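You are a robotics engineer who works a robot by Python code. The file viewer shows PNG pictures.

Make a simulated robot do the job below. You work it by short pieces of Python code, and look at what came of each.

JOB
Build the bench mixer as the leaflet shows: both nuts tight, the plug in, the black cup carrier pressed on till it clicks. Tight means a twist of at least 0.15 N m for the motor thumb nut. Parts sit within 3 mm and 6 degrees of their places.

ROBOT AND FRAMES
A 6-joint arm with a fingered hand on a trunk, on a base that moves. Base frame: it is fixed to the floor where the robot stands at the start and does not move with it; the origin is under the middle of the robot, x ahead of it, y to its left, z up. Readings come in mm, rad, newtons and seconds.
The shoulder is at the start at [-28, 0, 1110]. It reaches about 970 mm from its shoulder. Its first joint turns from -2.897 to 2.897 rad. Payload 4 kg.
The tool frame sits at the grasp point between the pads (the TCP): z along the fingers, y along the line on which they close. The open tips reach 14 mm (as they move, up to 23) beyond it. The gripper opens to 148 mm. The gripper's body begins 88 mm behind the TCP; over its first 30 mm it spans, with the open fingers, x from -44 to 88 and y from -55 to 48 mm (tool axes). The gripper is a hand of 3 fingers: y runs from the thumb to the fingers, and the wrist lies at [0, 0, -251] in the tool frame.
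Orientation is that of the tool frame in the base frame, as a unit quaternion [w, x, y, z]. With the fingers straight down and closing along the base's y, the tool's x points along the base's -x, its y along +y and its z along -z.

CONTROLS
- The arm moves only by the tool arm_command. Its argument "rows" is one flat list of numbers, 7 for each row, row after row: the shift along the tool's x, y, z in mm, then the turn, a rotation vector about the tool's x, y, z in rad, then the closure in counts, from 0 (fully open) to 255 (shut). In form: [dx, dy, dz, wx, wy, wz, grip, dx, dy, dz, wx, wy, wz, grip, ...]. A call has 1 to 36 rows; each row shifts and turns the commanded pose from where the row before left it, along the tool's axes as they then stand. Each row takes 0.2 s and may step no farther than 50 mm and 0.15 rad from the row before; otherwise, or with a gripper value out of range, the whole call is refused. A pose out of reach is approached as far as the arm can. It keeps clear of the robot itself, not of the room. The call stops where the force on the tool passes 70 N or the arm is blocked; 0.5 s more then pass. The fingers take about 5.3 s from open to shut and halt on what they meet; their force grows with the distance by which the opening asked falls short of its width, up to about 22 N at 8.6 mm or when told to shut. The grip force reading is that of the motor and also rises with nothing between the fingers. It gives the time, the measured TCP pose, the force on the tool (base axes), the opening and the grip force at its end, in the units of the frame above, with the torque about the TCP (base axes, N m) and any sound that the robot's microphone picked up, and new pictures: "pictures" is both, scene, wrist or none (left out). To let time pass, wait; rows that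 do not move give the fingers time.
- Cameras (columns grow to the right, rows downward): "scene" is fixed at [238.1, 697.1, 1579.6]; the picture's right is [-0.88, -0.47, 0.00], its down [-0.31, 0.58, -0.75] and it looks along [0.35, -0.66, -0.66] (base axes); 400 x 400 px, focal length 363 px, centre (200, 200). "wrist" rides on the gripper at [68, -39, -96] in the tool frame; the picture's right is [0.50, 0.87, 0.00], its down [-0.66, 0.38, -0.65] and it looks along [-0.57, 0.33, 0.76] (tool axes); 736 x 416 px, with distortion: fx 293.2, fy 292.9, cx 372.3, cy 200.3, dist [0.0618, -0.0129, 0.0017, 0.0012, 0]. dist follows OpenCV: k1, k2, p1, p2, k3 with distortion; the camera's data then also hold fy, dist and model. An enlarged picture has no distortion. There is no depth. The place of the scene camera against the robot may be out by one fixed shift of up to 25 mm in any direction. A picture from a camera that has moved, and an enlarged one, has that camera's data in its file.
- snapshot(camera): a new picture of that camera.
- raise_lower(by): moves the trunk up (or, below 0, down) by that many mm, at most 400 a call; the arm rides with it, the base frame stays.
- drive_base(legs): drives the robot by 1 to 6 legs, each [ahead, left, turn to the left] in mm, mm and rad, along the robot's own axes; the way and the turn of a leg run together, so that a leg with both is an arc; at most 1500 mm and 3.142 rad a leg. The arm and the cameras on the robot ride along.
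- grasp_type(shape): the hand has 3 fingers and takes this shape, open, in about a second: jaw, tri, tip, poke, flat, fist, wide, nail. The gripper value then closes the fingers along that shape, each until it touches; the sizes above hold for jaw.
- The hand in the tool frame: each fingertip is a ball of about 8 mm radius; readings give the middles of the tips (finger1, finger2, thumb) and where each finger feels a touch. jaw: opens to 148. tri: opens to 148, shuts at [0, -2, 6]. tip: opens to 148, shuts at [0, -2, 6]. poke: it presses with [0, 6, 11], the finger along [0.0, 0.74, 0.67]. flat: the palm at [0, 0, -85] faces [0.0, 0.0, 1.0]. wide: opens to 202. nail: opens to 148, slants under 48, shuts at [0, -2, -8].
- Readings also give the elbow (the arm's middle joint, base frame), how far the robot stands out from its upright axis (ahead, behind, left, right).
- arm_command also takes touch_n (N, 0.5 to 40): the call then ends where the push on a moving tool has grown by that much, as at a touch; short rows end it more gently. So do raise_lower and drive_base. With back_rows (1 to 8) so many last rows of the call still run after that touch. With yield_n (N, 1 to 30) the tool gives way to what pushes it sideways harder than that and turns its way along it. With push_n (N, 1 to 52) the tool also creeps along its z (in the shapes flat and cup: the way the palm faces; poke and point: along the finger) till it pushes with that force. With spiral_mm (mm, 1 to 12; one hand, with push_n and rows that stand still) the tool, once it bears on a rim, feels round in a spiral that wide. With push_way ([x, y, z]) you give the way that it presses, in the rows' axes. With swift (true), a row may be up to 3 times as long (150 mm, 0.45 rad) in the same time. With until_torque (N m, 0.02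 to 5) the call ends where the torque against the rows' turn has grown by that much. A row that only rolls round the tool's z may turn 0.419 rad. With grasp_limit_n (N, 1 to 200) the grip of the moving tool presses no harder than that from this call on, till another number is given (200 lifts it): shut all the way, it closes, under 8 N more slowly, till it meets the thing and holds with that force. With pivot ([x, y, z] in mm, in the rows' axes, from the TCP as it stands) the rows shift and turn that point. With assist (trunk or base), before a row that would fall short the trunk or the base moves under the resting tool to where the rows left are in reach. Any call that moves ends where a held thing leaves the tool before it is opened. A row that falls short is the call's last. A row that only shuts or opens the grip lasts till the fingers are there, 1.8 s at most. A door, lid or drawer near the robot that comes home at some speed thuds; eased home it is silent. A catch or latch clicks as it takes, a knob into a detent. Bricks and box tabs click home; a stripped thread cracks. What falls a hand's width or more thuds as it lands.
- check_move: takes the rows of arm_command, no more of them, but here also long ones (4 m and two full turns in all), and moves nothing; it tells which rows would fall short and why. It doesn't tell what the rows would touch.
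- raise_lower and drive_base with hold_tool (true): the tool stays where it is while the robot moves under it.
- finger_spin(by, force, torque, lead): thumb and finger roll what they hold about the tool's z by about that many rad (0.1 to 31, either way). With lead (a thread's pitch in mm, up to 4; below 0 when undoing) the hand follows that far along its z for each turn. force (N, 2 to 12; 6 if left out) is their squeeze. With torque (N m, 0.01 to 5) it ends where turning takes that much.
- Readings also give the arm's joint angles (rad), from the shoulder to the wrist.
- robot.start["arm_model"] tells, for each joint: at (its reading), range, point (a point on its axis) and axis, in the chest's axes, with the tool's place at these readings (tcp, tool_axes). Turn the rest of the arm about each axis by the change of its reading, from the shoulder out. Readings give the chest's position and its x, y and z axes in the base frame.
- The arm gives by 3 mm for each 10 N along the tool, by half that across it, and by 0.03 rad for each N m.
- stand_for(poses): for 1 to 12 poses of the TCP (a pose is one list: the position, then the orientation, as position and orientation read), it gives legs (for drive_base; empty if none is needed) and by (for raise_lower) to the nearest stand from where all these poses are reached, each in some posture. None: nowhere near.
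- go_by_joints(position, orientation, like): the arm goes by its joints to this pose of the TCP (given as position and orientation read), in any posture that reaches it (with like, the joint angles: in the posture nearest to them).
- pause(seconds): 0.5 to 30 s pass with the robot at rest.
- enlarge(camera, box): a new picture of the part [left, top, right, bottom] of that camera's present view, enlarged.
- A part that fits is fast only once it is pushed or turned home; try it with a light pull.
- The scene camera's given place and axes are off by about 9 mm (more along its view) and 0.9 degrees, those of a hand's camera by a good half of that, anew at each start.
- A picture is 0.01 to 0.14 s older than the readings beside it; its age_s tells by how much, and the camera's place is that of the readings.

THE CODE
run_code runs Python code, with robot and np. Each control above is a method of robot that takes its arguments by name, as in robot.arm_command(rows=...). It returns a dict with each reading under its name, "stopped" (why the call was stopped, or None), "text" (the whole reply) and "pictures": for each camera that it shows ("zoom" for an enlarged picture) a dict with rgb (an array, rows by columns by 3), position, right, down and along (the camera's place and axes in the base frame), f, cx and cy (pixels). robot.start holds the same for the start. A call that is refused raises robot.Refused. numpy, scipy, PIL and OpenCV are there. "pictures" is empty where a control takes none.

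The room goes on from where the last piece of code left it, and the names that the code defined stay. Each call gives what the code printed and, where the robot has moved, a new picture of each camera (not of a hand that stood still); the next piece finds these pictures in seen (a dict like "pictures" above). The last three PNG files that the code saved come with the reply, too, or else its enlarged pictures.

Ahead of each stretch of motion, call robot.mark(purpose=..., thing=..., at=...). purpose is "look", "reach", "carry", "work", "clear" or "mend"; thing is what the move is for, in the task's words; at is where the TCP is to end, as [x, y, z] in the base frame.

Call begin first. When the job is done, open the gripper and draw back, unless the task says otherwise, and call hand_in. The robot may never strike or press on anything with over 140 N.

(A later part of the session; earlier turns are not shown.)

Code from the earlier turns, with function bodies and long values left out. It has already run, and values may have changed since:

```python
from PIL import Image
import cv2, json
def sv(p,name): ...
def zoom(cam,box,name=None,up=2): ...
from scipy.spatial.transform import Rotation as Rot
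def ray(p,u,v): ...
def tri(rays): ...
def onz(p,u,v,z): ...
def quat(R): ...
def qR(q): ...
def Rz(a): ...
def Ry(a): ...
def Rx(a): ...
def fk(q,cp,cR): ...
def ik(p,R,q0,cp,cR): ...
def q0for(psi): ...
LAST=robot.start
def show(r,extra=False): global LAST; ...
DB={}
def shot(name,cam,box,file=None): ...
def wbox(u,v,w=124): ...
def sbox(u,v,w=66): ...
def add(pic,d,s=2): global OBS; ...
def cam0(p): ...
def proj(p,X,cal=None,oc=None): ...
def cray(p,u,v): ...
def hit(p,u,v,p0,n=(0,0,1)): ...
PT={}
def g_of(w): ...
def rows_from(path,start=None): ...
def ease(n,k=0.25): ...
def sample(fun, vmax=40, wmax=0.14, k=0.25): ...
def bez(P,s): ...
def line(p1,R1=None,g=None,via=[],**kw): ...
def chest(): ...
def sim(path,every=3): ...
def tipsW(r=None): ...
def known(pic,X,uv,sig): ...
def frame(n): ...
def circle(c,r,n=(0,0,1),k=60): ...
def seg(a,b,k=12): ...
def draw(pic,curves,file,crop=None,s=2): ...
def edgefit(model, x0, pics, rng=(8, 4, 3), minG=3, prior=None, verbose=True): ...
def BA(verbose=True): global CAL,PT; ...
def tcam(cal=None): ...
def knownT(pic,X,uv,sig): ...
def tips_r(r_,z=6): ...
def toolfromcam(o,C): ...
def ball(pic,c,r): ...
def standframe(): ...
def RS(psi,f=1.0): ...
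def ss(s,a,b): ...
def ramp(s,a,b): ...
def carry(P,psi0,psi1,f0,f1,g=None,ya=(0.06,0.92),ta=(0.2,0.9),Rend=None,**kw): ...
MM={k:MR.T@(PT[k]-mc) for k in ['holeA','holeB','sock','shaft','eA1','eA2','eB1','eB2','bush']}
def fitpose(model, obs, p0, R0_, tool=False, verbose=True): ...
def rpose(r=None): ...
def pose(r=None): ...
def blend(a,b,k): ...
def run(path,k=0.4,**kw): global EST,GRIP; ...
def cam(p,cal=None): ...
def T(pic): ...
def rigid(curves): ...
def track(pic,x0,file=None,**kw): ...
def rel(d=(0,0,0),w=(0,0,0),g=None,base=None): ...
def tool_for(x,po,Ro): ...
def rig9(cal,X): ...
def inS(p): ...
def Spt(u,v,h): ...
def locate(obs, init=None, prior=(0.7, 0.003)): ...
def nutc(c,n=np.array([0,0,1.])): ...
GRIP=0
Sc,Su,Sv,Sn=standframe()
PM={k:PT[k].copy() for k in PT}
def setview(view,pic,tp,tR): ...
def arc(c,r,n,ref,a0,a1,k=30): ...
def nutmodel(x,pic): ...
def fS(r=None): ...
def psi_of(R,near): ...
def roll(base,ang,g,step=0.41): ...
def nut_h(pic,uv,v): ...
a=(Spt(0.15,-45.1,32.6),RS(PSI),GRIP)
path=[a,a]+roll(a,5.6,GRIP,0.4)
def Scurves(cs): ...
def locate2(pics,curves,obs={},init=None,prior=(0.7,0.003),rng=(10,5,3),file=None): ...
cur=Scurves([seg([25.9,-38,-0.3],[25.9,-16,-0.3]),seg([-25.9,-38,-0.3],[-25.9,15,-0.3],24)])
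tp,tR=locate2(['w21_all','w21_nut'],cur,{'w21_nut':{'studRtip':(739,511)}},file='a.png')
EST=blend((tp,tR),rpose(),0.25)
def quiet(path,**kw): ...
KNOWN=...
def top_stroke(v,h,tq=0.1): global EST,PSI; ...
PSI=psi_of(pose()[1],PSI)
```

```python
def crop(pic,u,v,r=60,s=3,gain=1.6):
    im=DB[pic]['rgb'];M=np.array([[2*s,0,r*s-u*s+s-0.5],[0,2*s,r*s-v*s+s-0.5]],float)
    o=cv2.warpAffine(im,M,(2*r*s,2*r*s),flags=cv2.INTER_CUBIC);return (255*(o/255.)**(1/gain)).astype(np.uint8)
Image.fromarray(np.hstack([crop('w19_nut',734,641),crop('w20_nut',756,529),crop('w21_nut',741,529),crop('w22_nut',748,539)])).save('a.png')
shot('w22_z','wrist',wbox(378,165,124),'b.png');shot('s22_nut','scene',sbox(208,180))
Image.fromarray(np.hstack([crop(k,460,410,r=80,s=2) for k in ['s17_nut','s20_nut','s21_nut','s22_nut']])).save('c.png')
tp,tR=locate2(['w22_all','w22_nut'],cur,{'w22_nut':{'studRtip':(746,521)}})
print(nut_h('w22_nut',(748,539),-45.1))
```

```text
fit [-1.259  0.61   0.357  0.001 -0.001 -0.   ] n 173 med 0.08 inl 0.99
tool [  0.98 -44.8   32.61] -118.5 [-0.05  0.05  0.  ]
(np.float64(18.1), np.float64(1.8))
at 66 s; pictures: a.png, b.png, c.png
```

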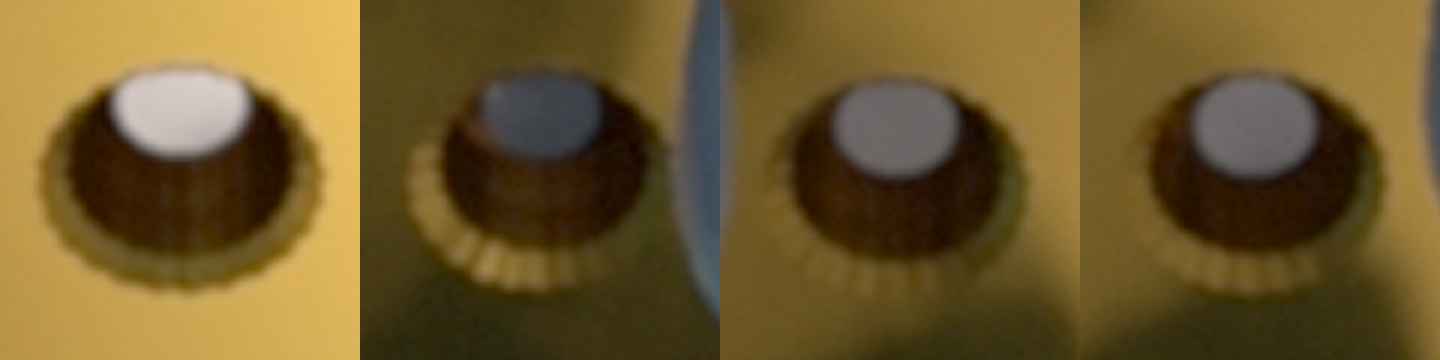

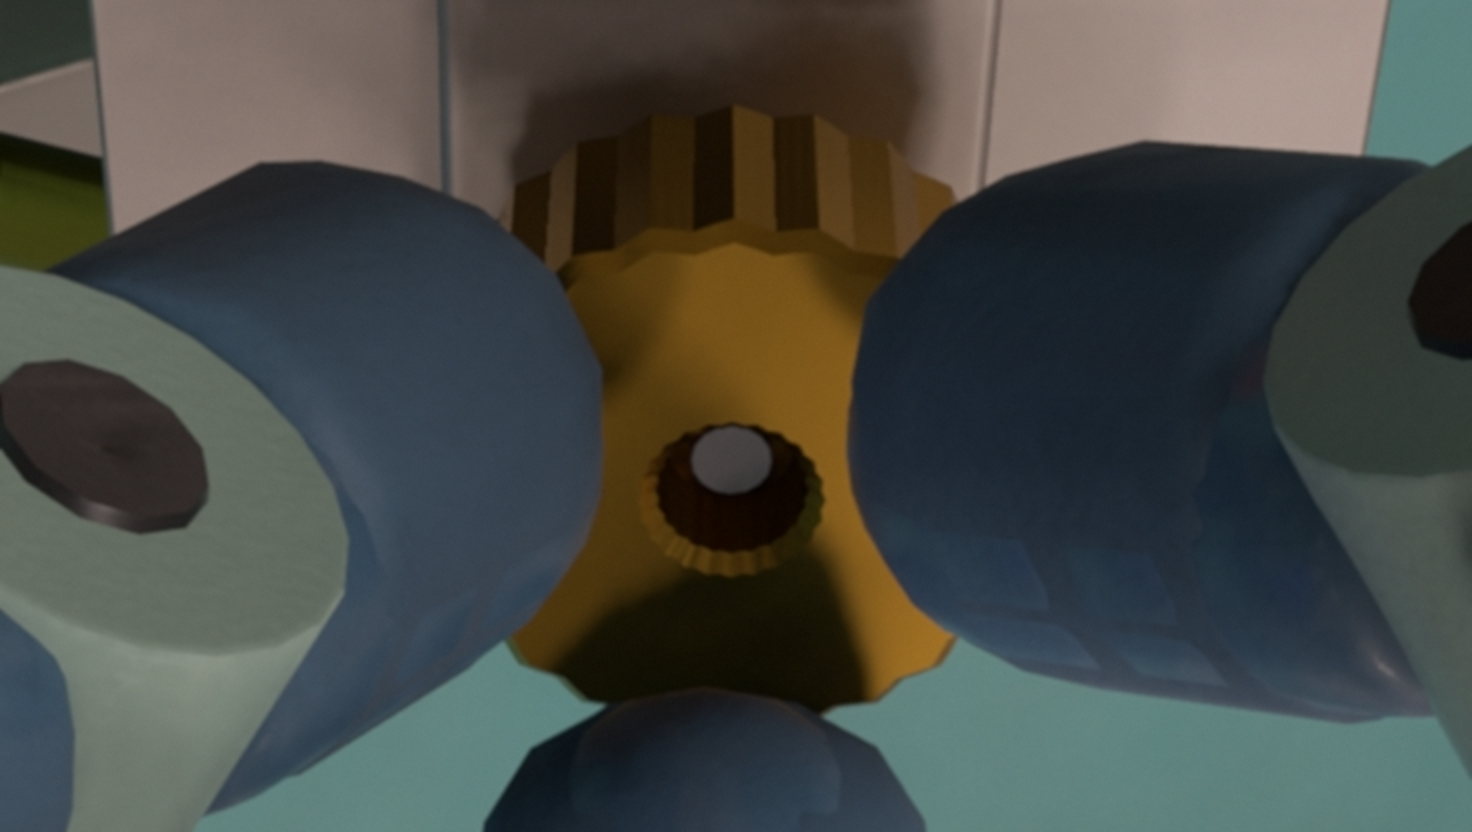

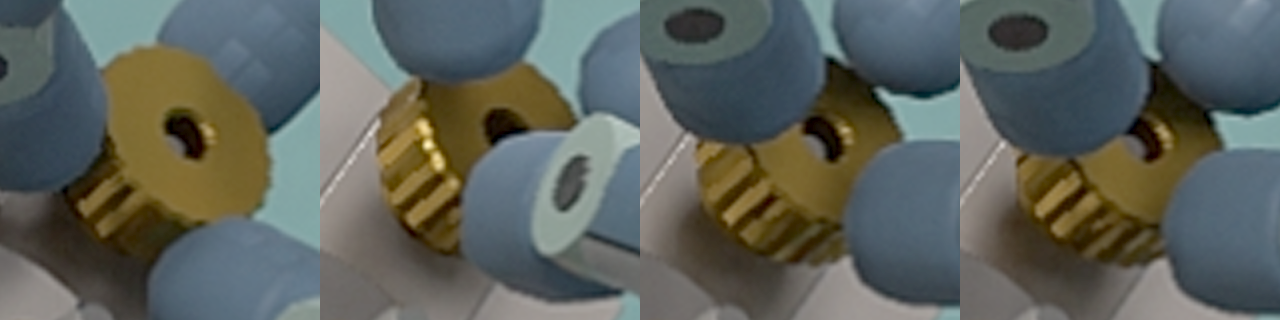

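```python
Image.fromarray(cv2.resize(DB['w22_all']['rgb'],None,fx=2,fy=2,interpolation=cv2.INTER_CUBIC)).save('a.png')
def mfull(x,pic):
    cs=[circle([0,0,-8.4],22.7,k=60),circle(MM['sock'],3.05,k=40),circle(MM['bush'],5.9,k=30)]
    if DB[pic]['cam']=='scene': cs+=[seg([-26,-11,0.3],[-52,-11,0.3]),seg([-26,11,0.3],[-52,11,0.3]),seg([-54,-9,0.3],[-54,9,0.3])]
    R=RS(90)@Rot.from_rotvec(x[3:6]).as_matrix();return [Spt(*x[:3])+c@R.T for c in cs]
x=edgefit(mfull,[0.4,0.3,3.5,0,0,0],['w22_all','s22_nut'],rng=(5,3,2));print(np.degrees(x[3:]))
draw('w22_all',mfull(x,'w22_all'),'a.png');draw('s22_nut',mfull(x,'s22_nut')+[circle(Spt(0.2,-45.1,18),11.3,Sn),circle(Spt(0.2,-45.1,9),11.6,Sn)],'b.png',s=4,crop=[300,600,1300,1600])
xmot=x
# nut height from the first pictures
draw('w0_nut2',[circle(PT['nut2'],11.3),circle(PT['nut2']-[0,0,9],11.6),circle(PT['nut2']-[0,0,13],9),(circle(PT['nut2']-[0,0,14.5],8),(255,0,0))],'c.png',s=4,crop=[1200,450,2000,1000])
```

```text
fit [ 0.668  1.113  3.638  0.008  0.002 -0.002] n 281 med 0.51 inl 0.78
[ 0.476  0.11  -0.105]
at 66 s; pictures: a.png, b.png, c.png
```

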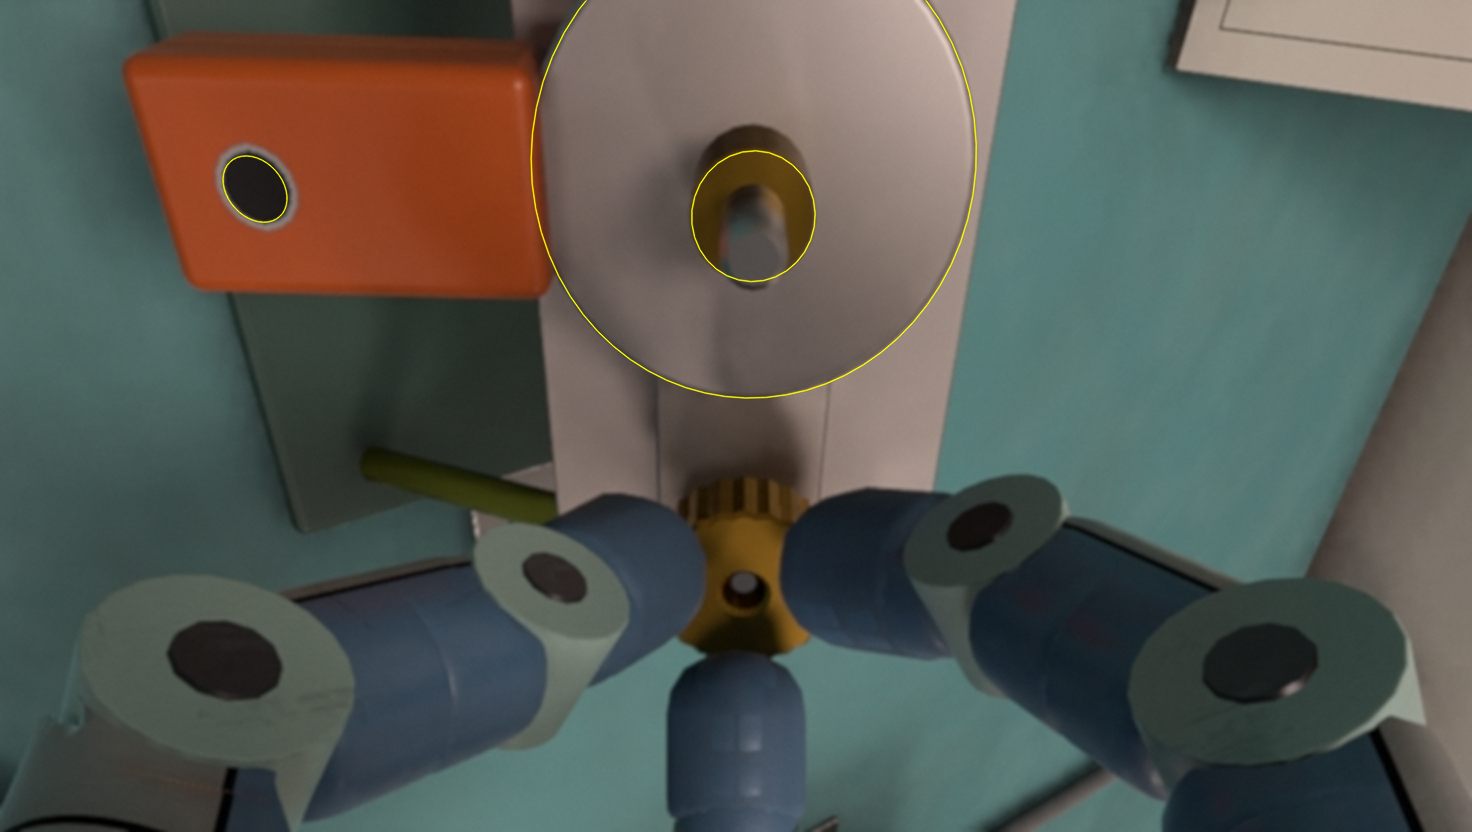

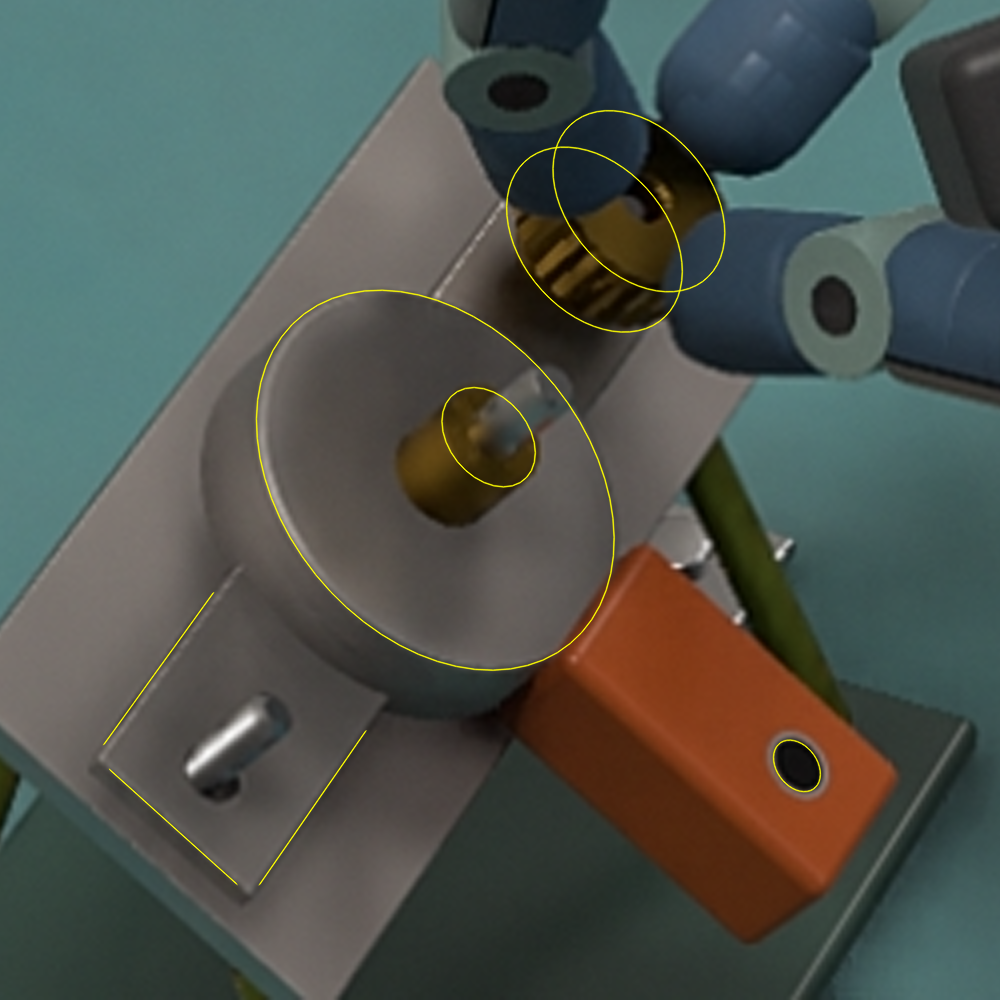

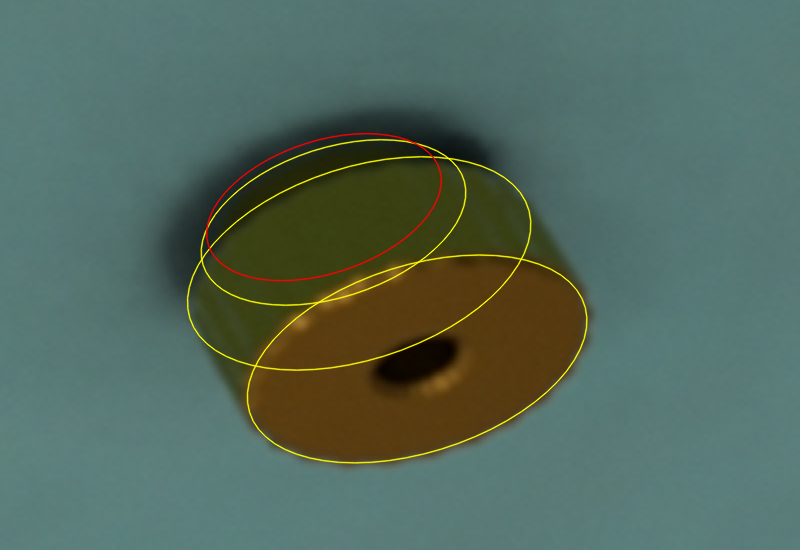

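```python
EST=blend((tp,tR),pose(),0.4);PSI=psi_of(pose()[1],PSI)
V=-45.1
a=(Spt(0.15,V,35),RS(PSI),GRIP)
path=[a]+roll(a,-np.radians(16-PSI),GRIP)
path[-1]=(path[-1][0],path[-1][1],g_of(28));path[-2]=(path[-2][0],path[-2][1],g_of(28))
path+=[(Spt(0.15,V,h),RS(16),g_of(28)) for h in [33,29,24,20.7]]
quiet(path,k=0.2);PSI=16
shot('w23_nut','wrist',wbox(376,150,260),'a.png');shot('s23_nut','scene',sbox(208,180),'b.png')
```

```text
t 68.3 S [ -0.1 -44.7  19. ] J7 0.546 w 27.7 gf 0.1 [ 1.1  1.1 -0.1] [-0.006  0.02   0.008] []
at 68 s; pictures: scene, wrist, a.png, b.png
```

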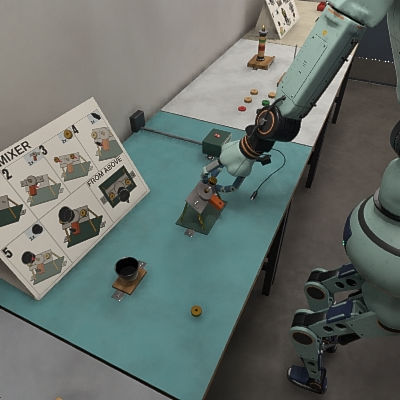

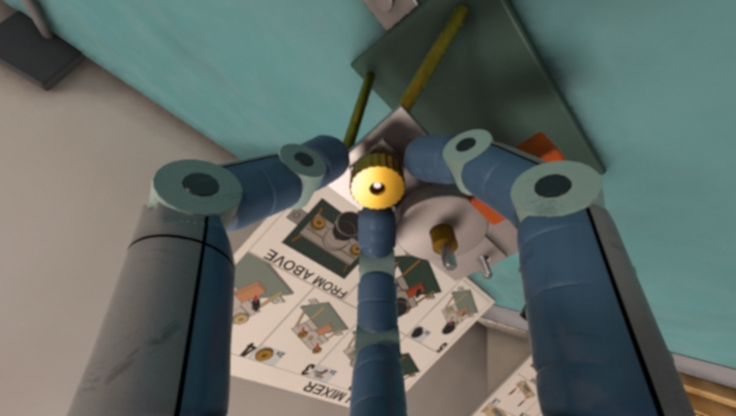

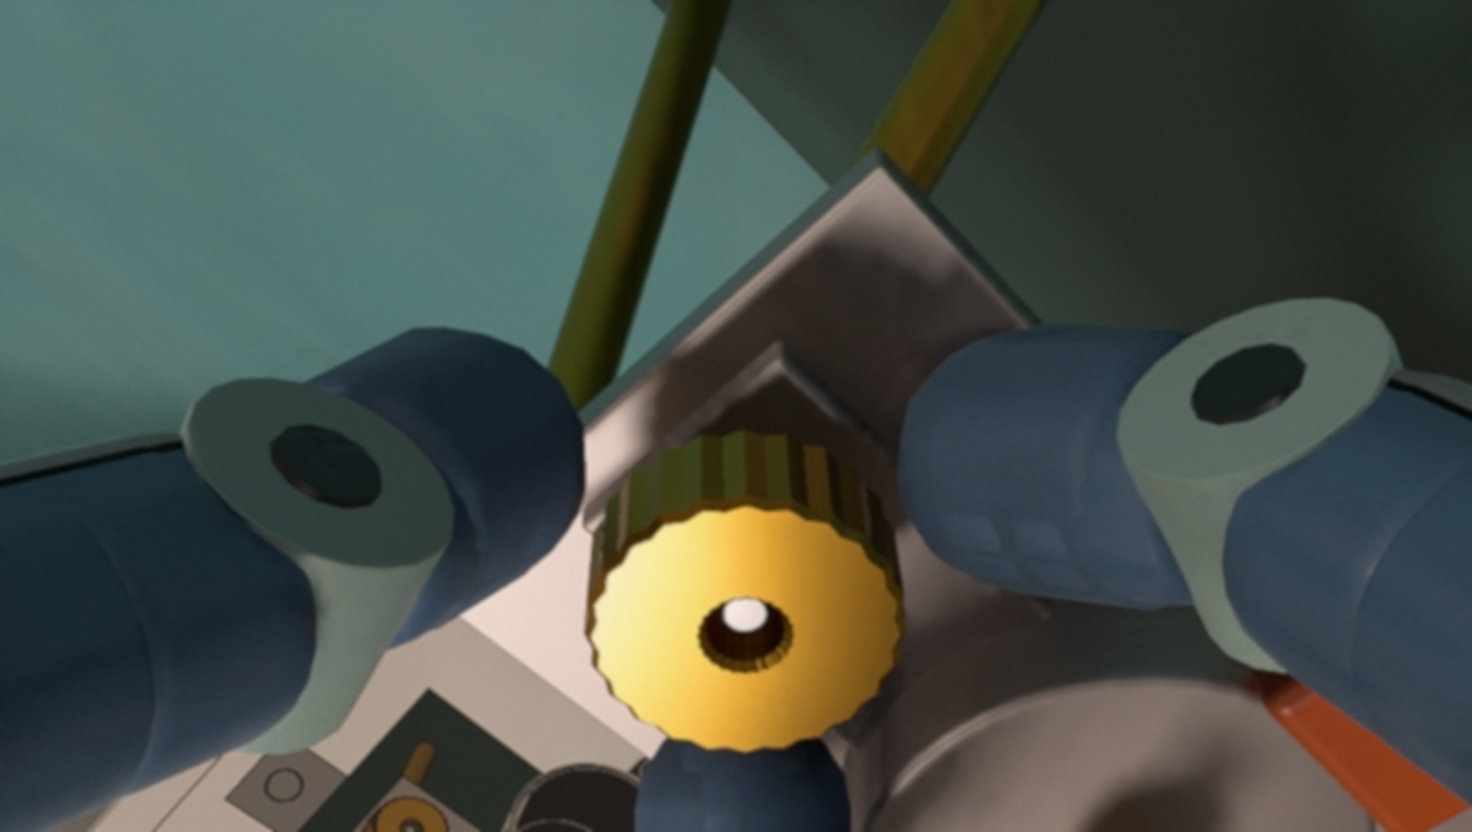

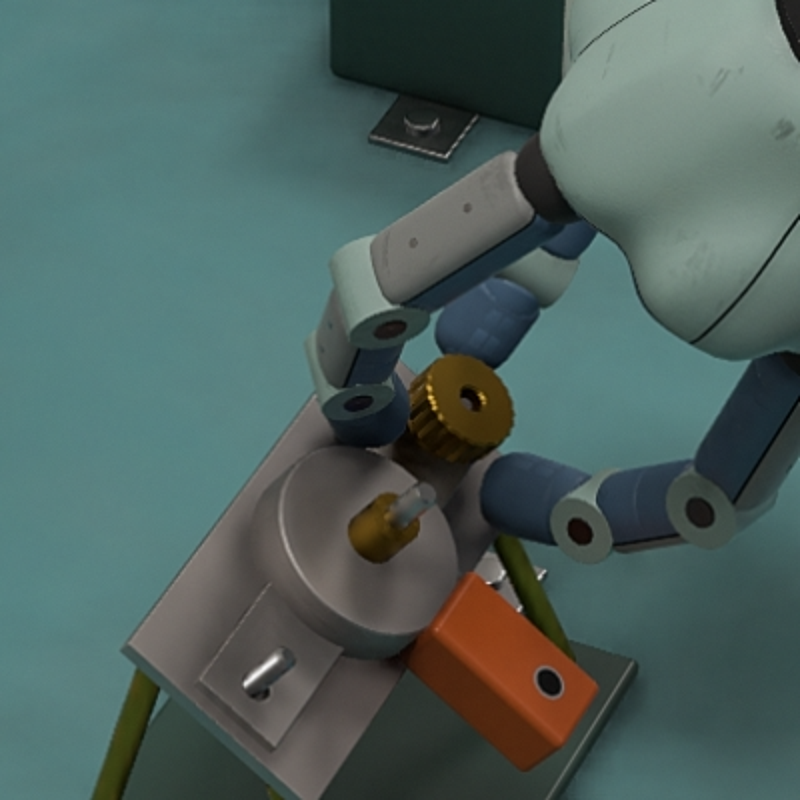

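```python
a=rel([0.3,0.75,0],g=255)
quiet([a,a,a],grasp_limit_n=12,k=0.1)
shot('w24a_nut','wrist',wbox(376,150,260),'a.png')
j0=LAST['joint angles'][6]
r=quiet(roll(rel(),0.6,255,0.075),until_torque=0.2,k=0.1);print(LAST['joint angles'][6]-j0)
shot('w24_nut','wrist',wbox(376,150,260),'b.png')
```

```text
t 69.9 S [  0.4 -45.3  19.4] J7 0.552 w 19.7 gf 11.8 [-1.3 -0.6 -1.3] [ 0.014 -0.029  0.034] ['touch: [[10.8, 5.2, 4.8], [-10.3, 4.8, 5.3], [0.0, -12.1, 5.4]]']
t 71.9 S [  0.3 -45.7  19.3] J7 1.14 w 18.6 gf 12.3 [-3.1  0.3  0.1] [-0.006 -0.029  0.045] ['touch: [[9.7, 4.5, 5.1], [-9.6, 6.1, 6.0], [-0.8, -12.7, 6.5]]']
0.5879999999999999
at 72 s; pictures: scene, wrist, a.png, b.png
```

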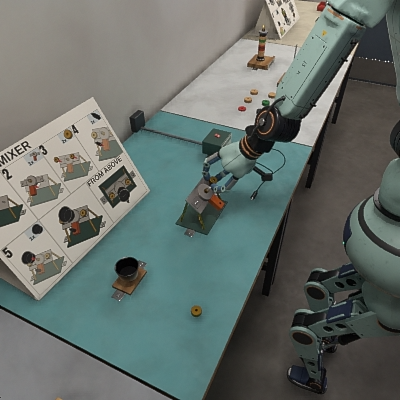

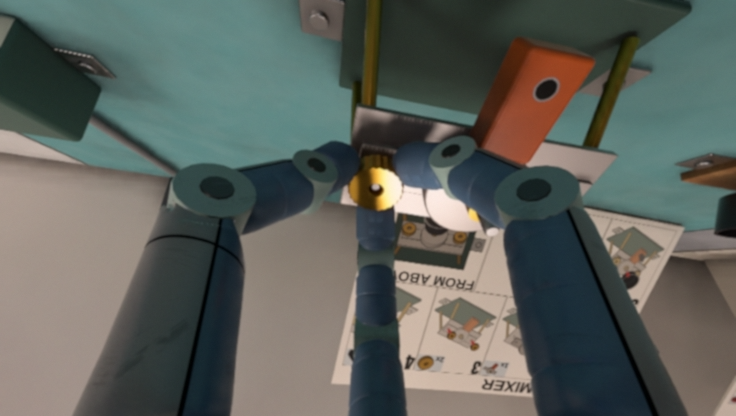

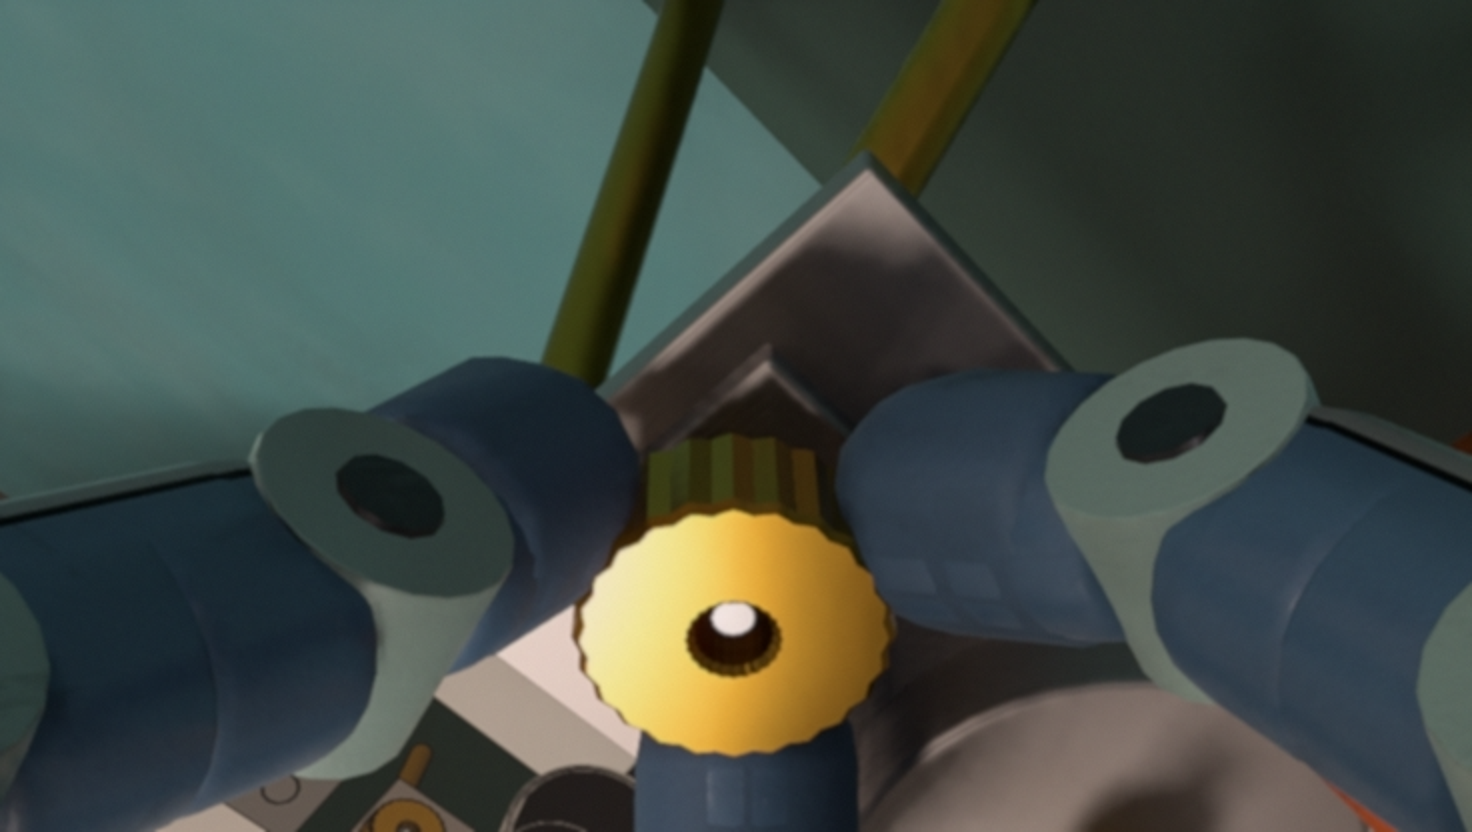

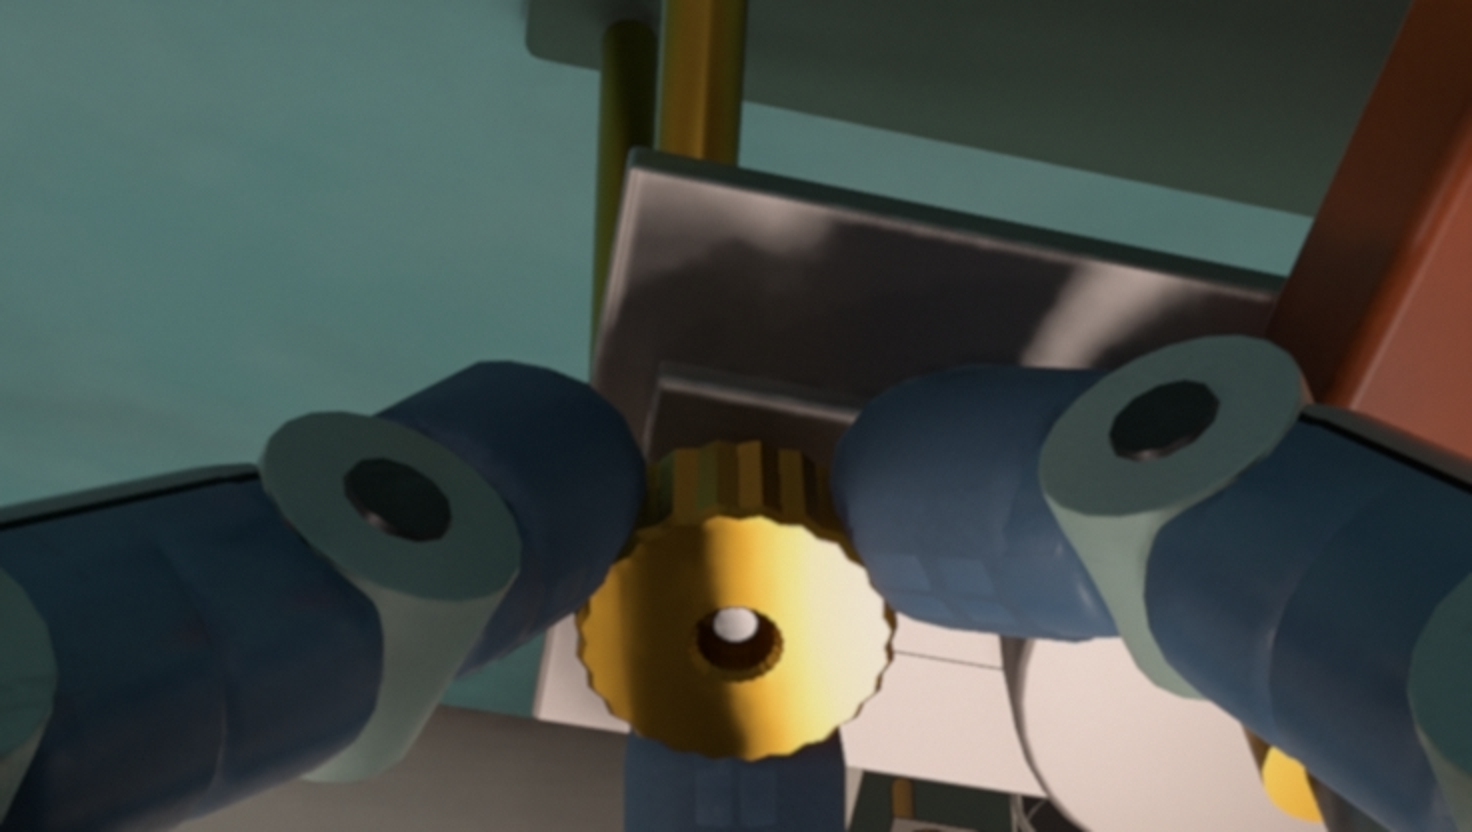

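```python
PSI=psi_of(pose()[1],-18)
EST=(Spt(0.15,V,19.6),pose()[1])
a=rel(g=g_of(27));b=(Spt(0.15,V,27),RS(PSI+7),g_of(27));c=(Spt(0.15,V,34.5),RS(PSI+15),g_of(27))
back=-(LAST['joint angles'][6]-0.26+2.75)
quiet([a,b,c]+roll(c,back,g_of(14.5)),k=0.15);PSI=psi_of(pose()[1],PSI+15-np.degrees(back))
shot('w25a_nut','wrist',wbox(378,165,124),'a.png')
def drive(v,h,push=9,tq=0.1,ang=5.6):
    global PSI,EST
    a=(Spt(0.15,v,h),RS(PSI),GRIP);j0=LAST['joint angles'][6]
    r=quiet([a,a]+roll(a,ang,GRIP,0.4),push_n=push,until_torque=tq)
    PSI=psi_of(pose()[1],PSI-np.degrees(LAST['joint angles'][6]-j0))
    EST=blend((Spt(0.15,v,inS(rpose()[0])[2]),RS(PSI)),rpose(),0.15)
    return r
r=drive(V,29.5)
shot('w25_nut','wrist',wbox(378,165,124),'b.png')
```

```text
t 75.3 S [  0.8 -45.2  33.1] J7 -2.829 w 14.0 gf 0.0 [-0.7 -0.3  0.2] [-0.017 -0.01   0.025] []
t 79.0 S [  0.6 -44.6  29.7] J7 2.812 w 14.4 gf 0.1 [1.  0.5 8.4] [ 0.031 -0.029  0.01 ] ['touch: [[9.3, 7.5, 11.7], [-10.9, 6.1, 10.3], [1.2, -10.7, 10.9]]']
at 79 s; pictures: scene, wrist, a.png, b.png
```

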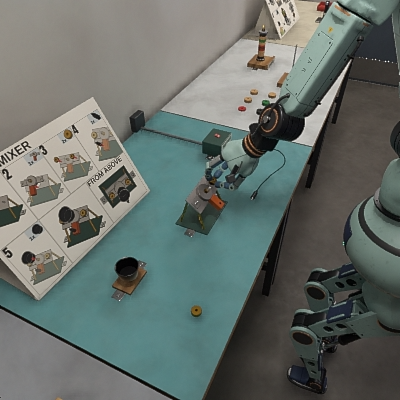

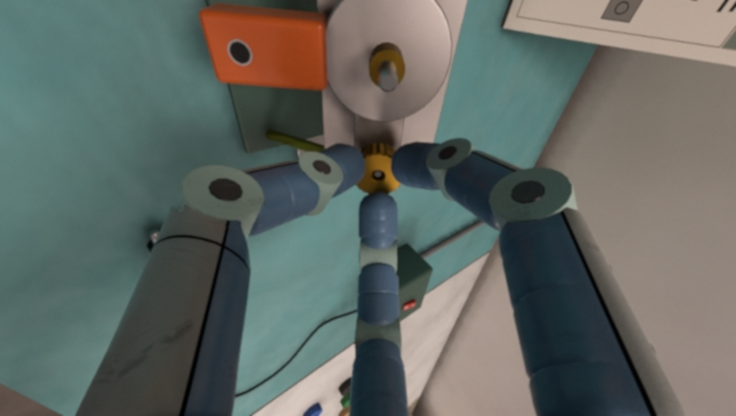

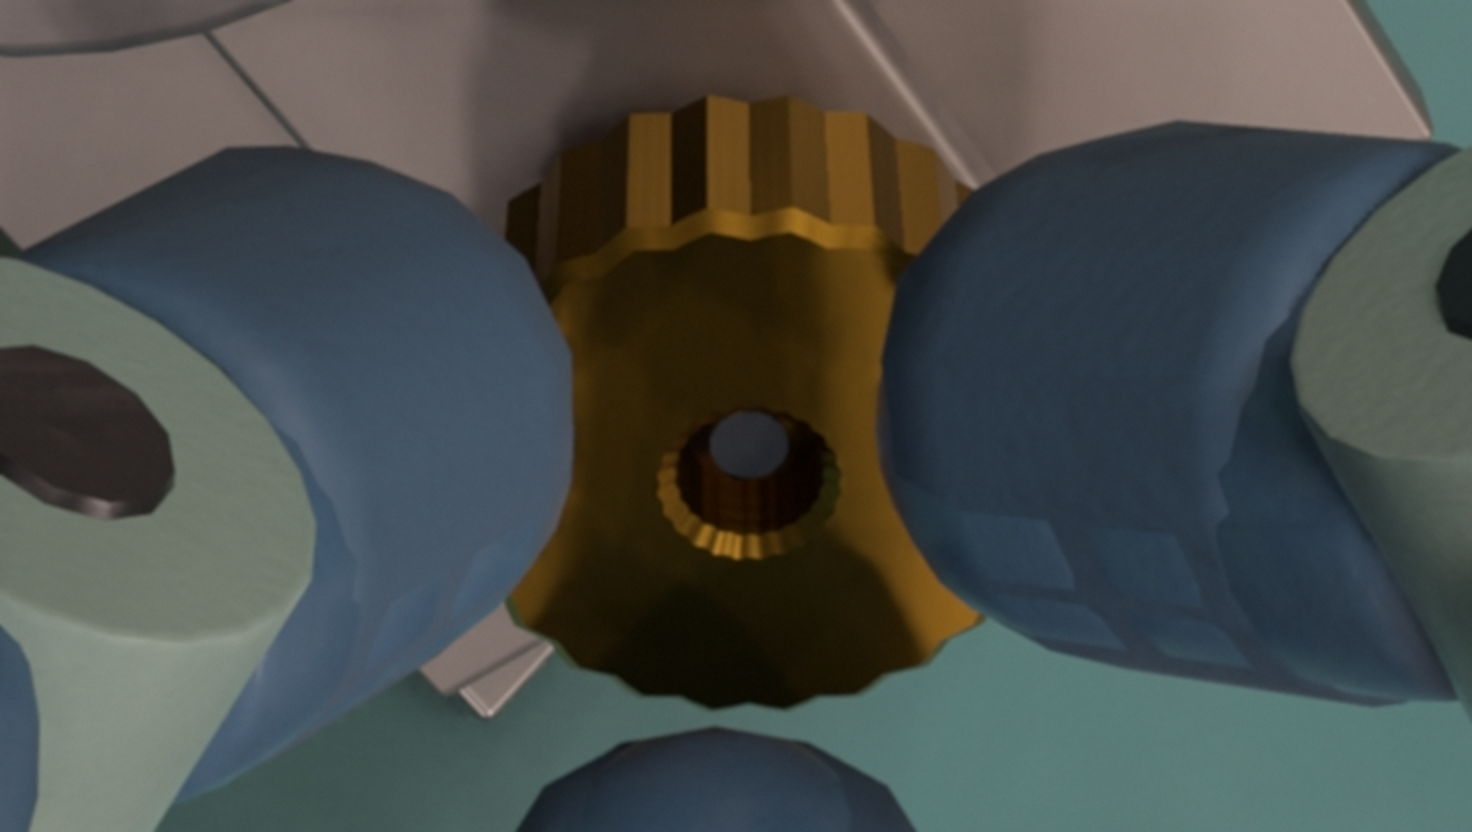

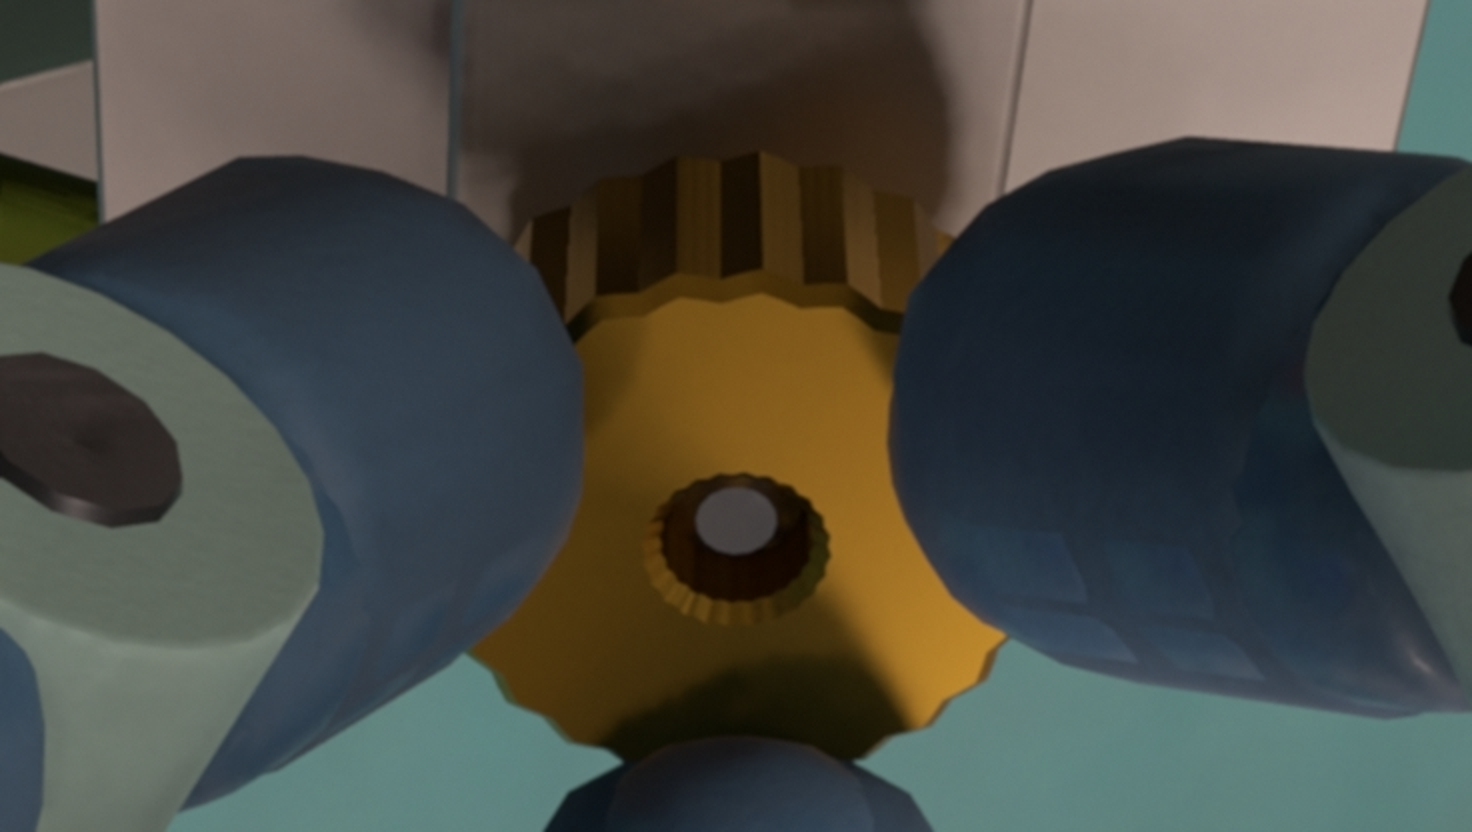

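```python
def rewind(v,h):
    global PSI,EST
    p,R=pose();EST=(p-Sn*0.3*max(fS()[0][2],0),R)
    a=(Spt(0.15,v,h),RS(PSI),GRIP);back=-(LAST['joint angles'][6]+2.8)
    quiet([a]+roll(a,back,GRIP),k=0.15);PSI=psi_of(pose()[1],PSI-np.degrees(back))
rewind(V,33)
r=drive(V,28.5)
shot('w26_nut','wrist',wbox(378,165,124),'b.png')
```

```text
t 82.6 S [ -0.7 -44.7  32.2] J7 -2.838 w 14.5 gf 0.1 [-0.6  0.3 -1.1] [-0.025 -0.02   0.019] []
t 86.3 S [  0.1 -45.7  26.9] J7 2.793 w 15.0 gf 0.0 [ 0.5 -2.3  7.1] [0.016 0.001 0.012] ['touch: [[8.9, 6.3, 10.2], [-9.9, 5.6, 9.9], [1.2, -11.5, 10.1]]']
at 86 s; pictures: scene, wrist, b.png
```

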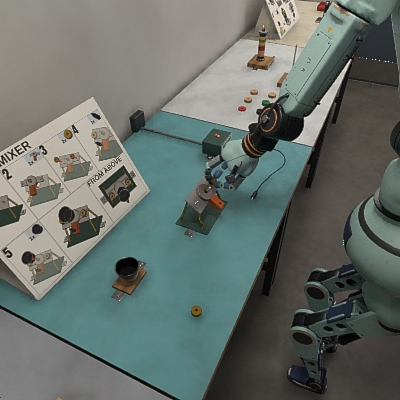

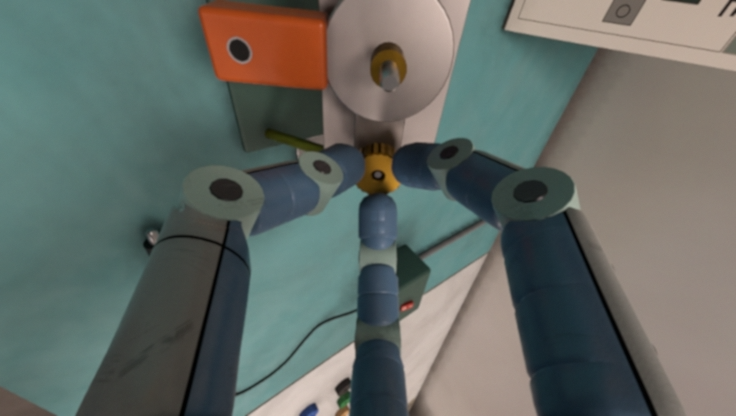

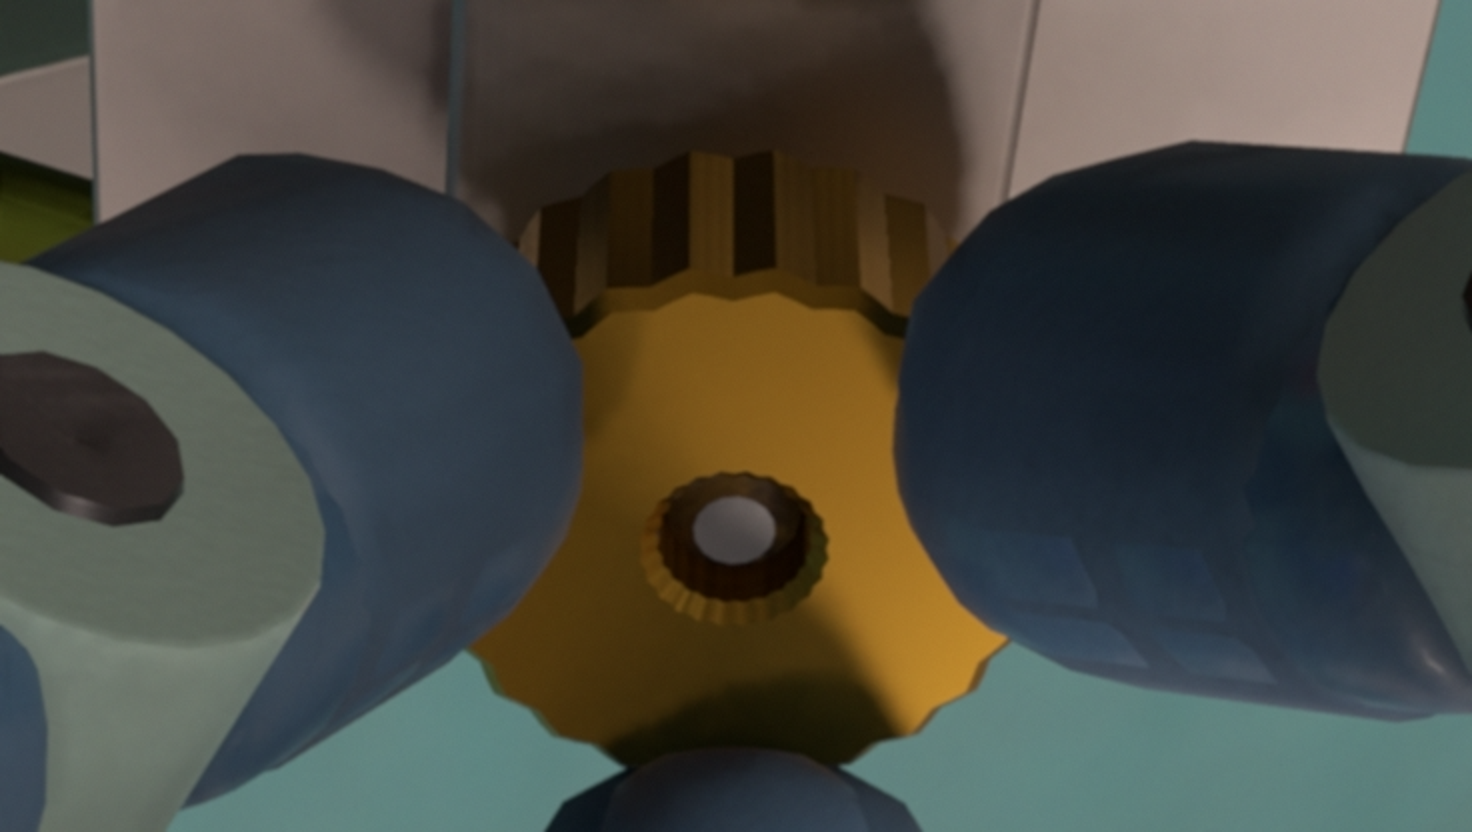

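```python
EST=(Spt(*inS(pose()[0])[:2],28.0),pose()[1])
rewind(V,32.5)
r=drive(V,27.6)
shot('w27_nut','wrist',wbox(378,165,124),'b.png')
```

```text
t 89.6 S [  0.7 -44.2  31. ] J7 -2.827 w 15.5 gf 0.0 [-1.3 -0.3  0.2] [0.016 0.021 0.011] []
t 93.3 S [  0.7 -44.5  21.8] J7 2.838 w 14.7 gf 0.0 [ 1.4 -1.4  0.7] [-0.026  0.001  0.105] ['touch: [[9.2, 6.2, 6.9], [-10.7, 6.0, 6.4], [-0.4, -10.2, 5.8]]']
at 93 s; pictures: scene, wrist, b.png
```

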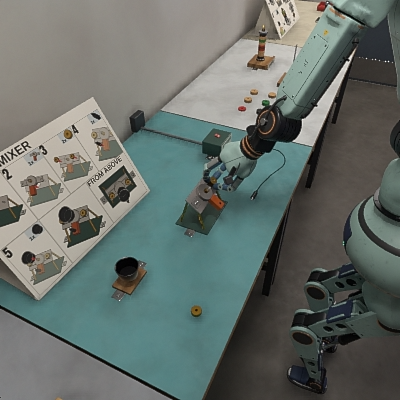

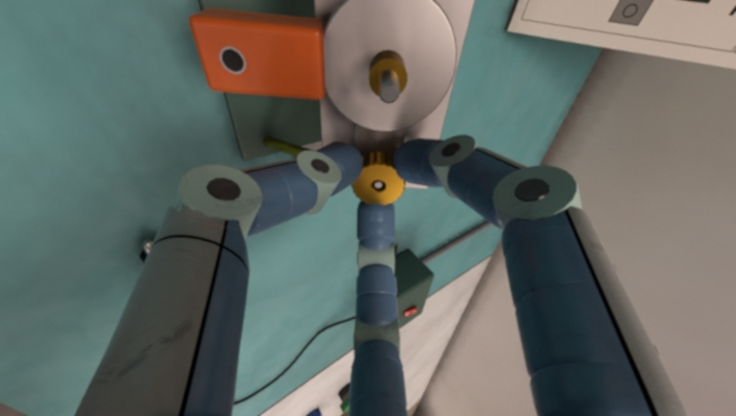

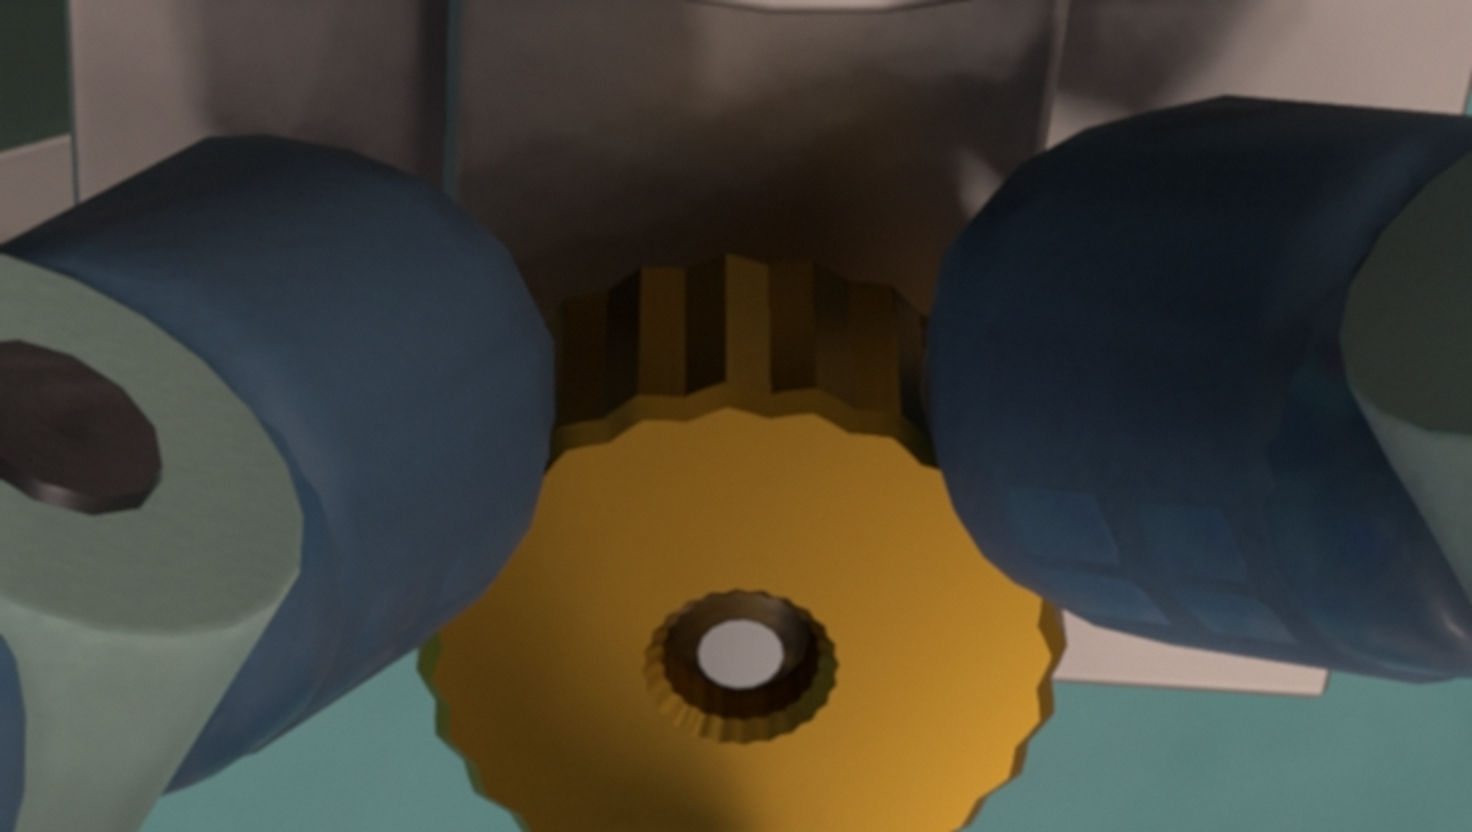

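```python
print(PSI)
a=rel(g=g_of(27));b=(Spt(0.15,V,20.2),RS(-112),g_of(27));c=(Spt(0.15,V,19.3),RS(-105),g_of(27));d=(c[0],c[1],255)
quiet([a,b,c,c,d,d,d],grasp_limit_n=16,k=0.15);PSI=-105
shot('w28a_nut','wrist',wbox(378,178,124),'a.png')
j0=LAST['joint angles'][6]
r=quiet(roll(rel(),2.93-j0,255,0.04),until_torque=0.23,k=0.1);print(LAST['joint angles'][6]-j0)
shot('w28_nut','wrist',wbox(378,178,124),'b.png')
```

```text
-116.07294379827943
t 95.9 S [ -0.9 -44.2  18.5] J7 2.683 w 19.9 gf 11.0 [-0.6 -0.5  0.1] [-0.001 -0.021 -0.05 ] ['touch: [[8.9, 5.2, 4.8], [-10.3, 6.1, 5.0], [-1.2, -10.8, 5.0]]']
t 97.9 S [ -0.6 -44.6  18.3] J7 2.915 w 19.9 gf 16.0 [ 0.3 -3.6 -1.3] [-0.001 -0.028  0.123] ['touch: [[10.5, 5.2, 4.2], [-9.8, 5.5, 4.8], [-0.4, -11.7, 5.6]]']
0.2320000000000002
at 98 s; pictures: scene, wrist, a.png, b.png
```

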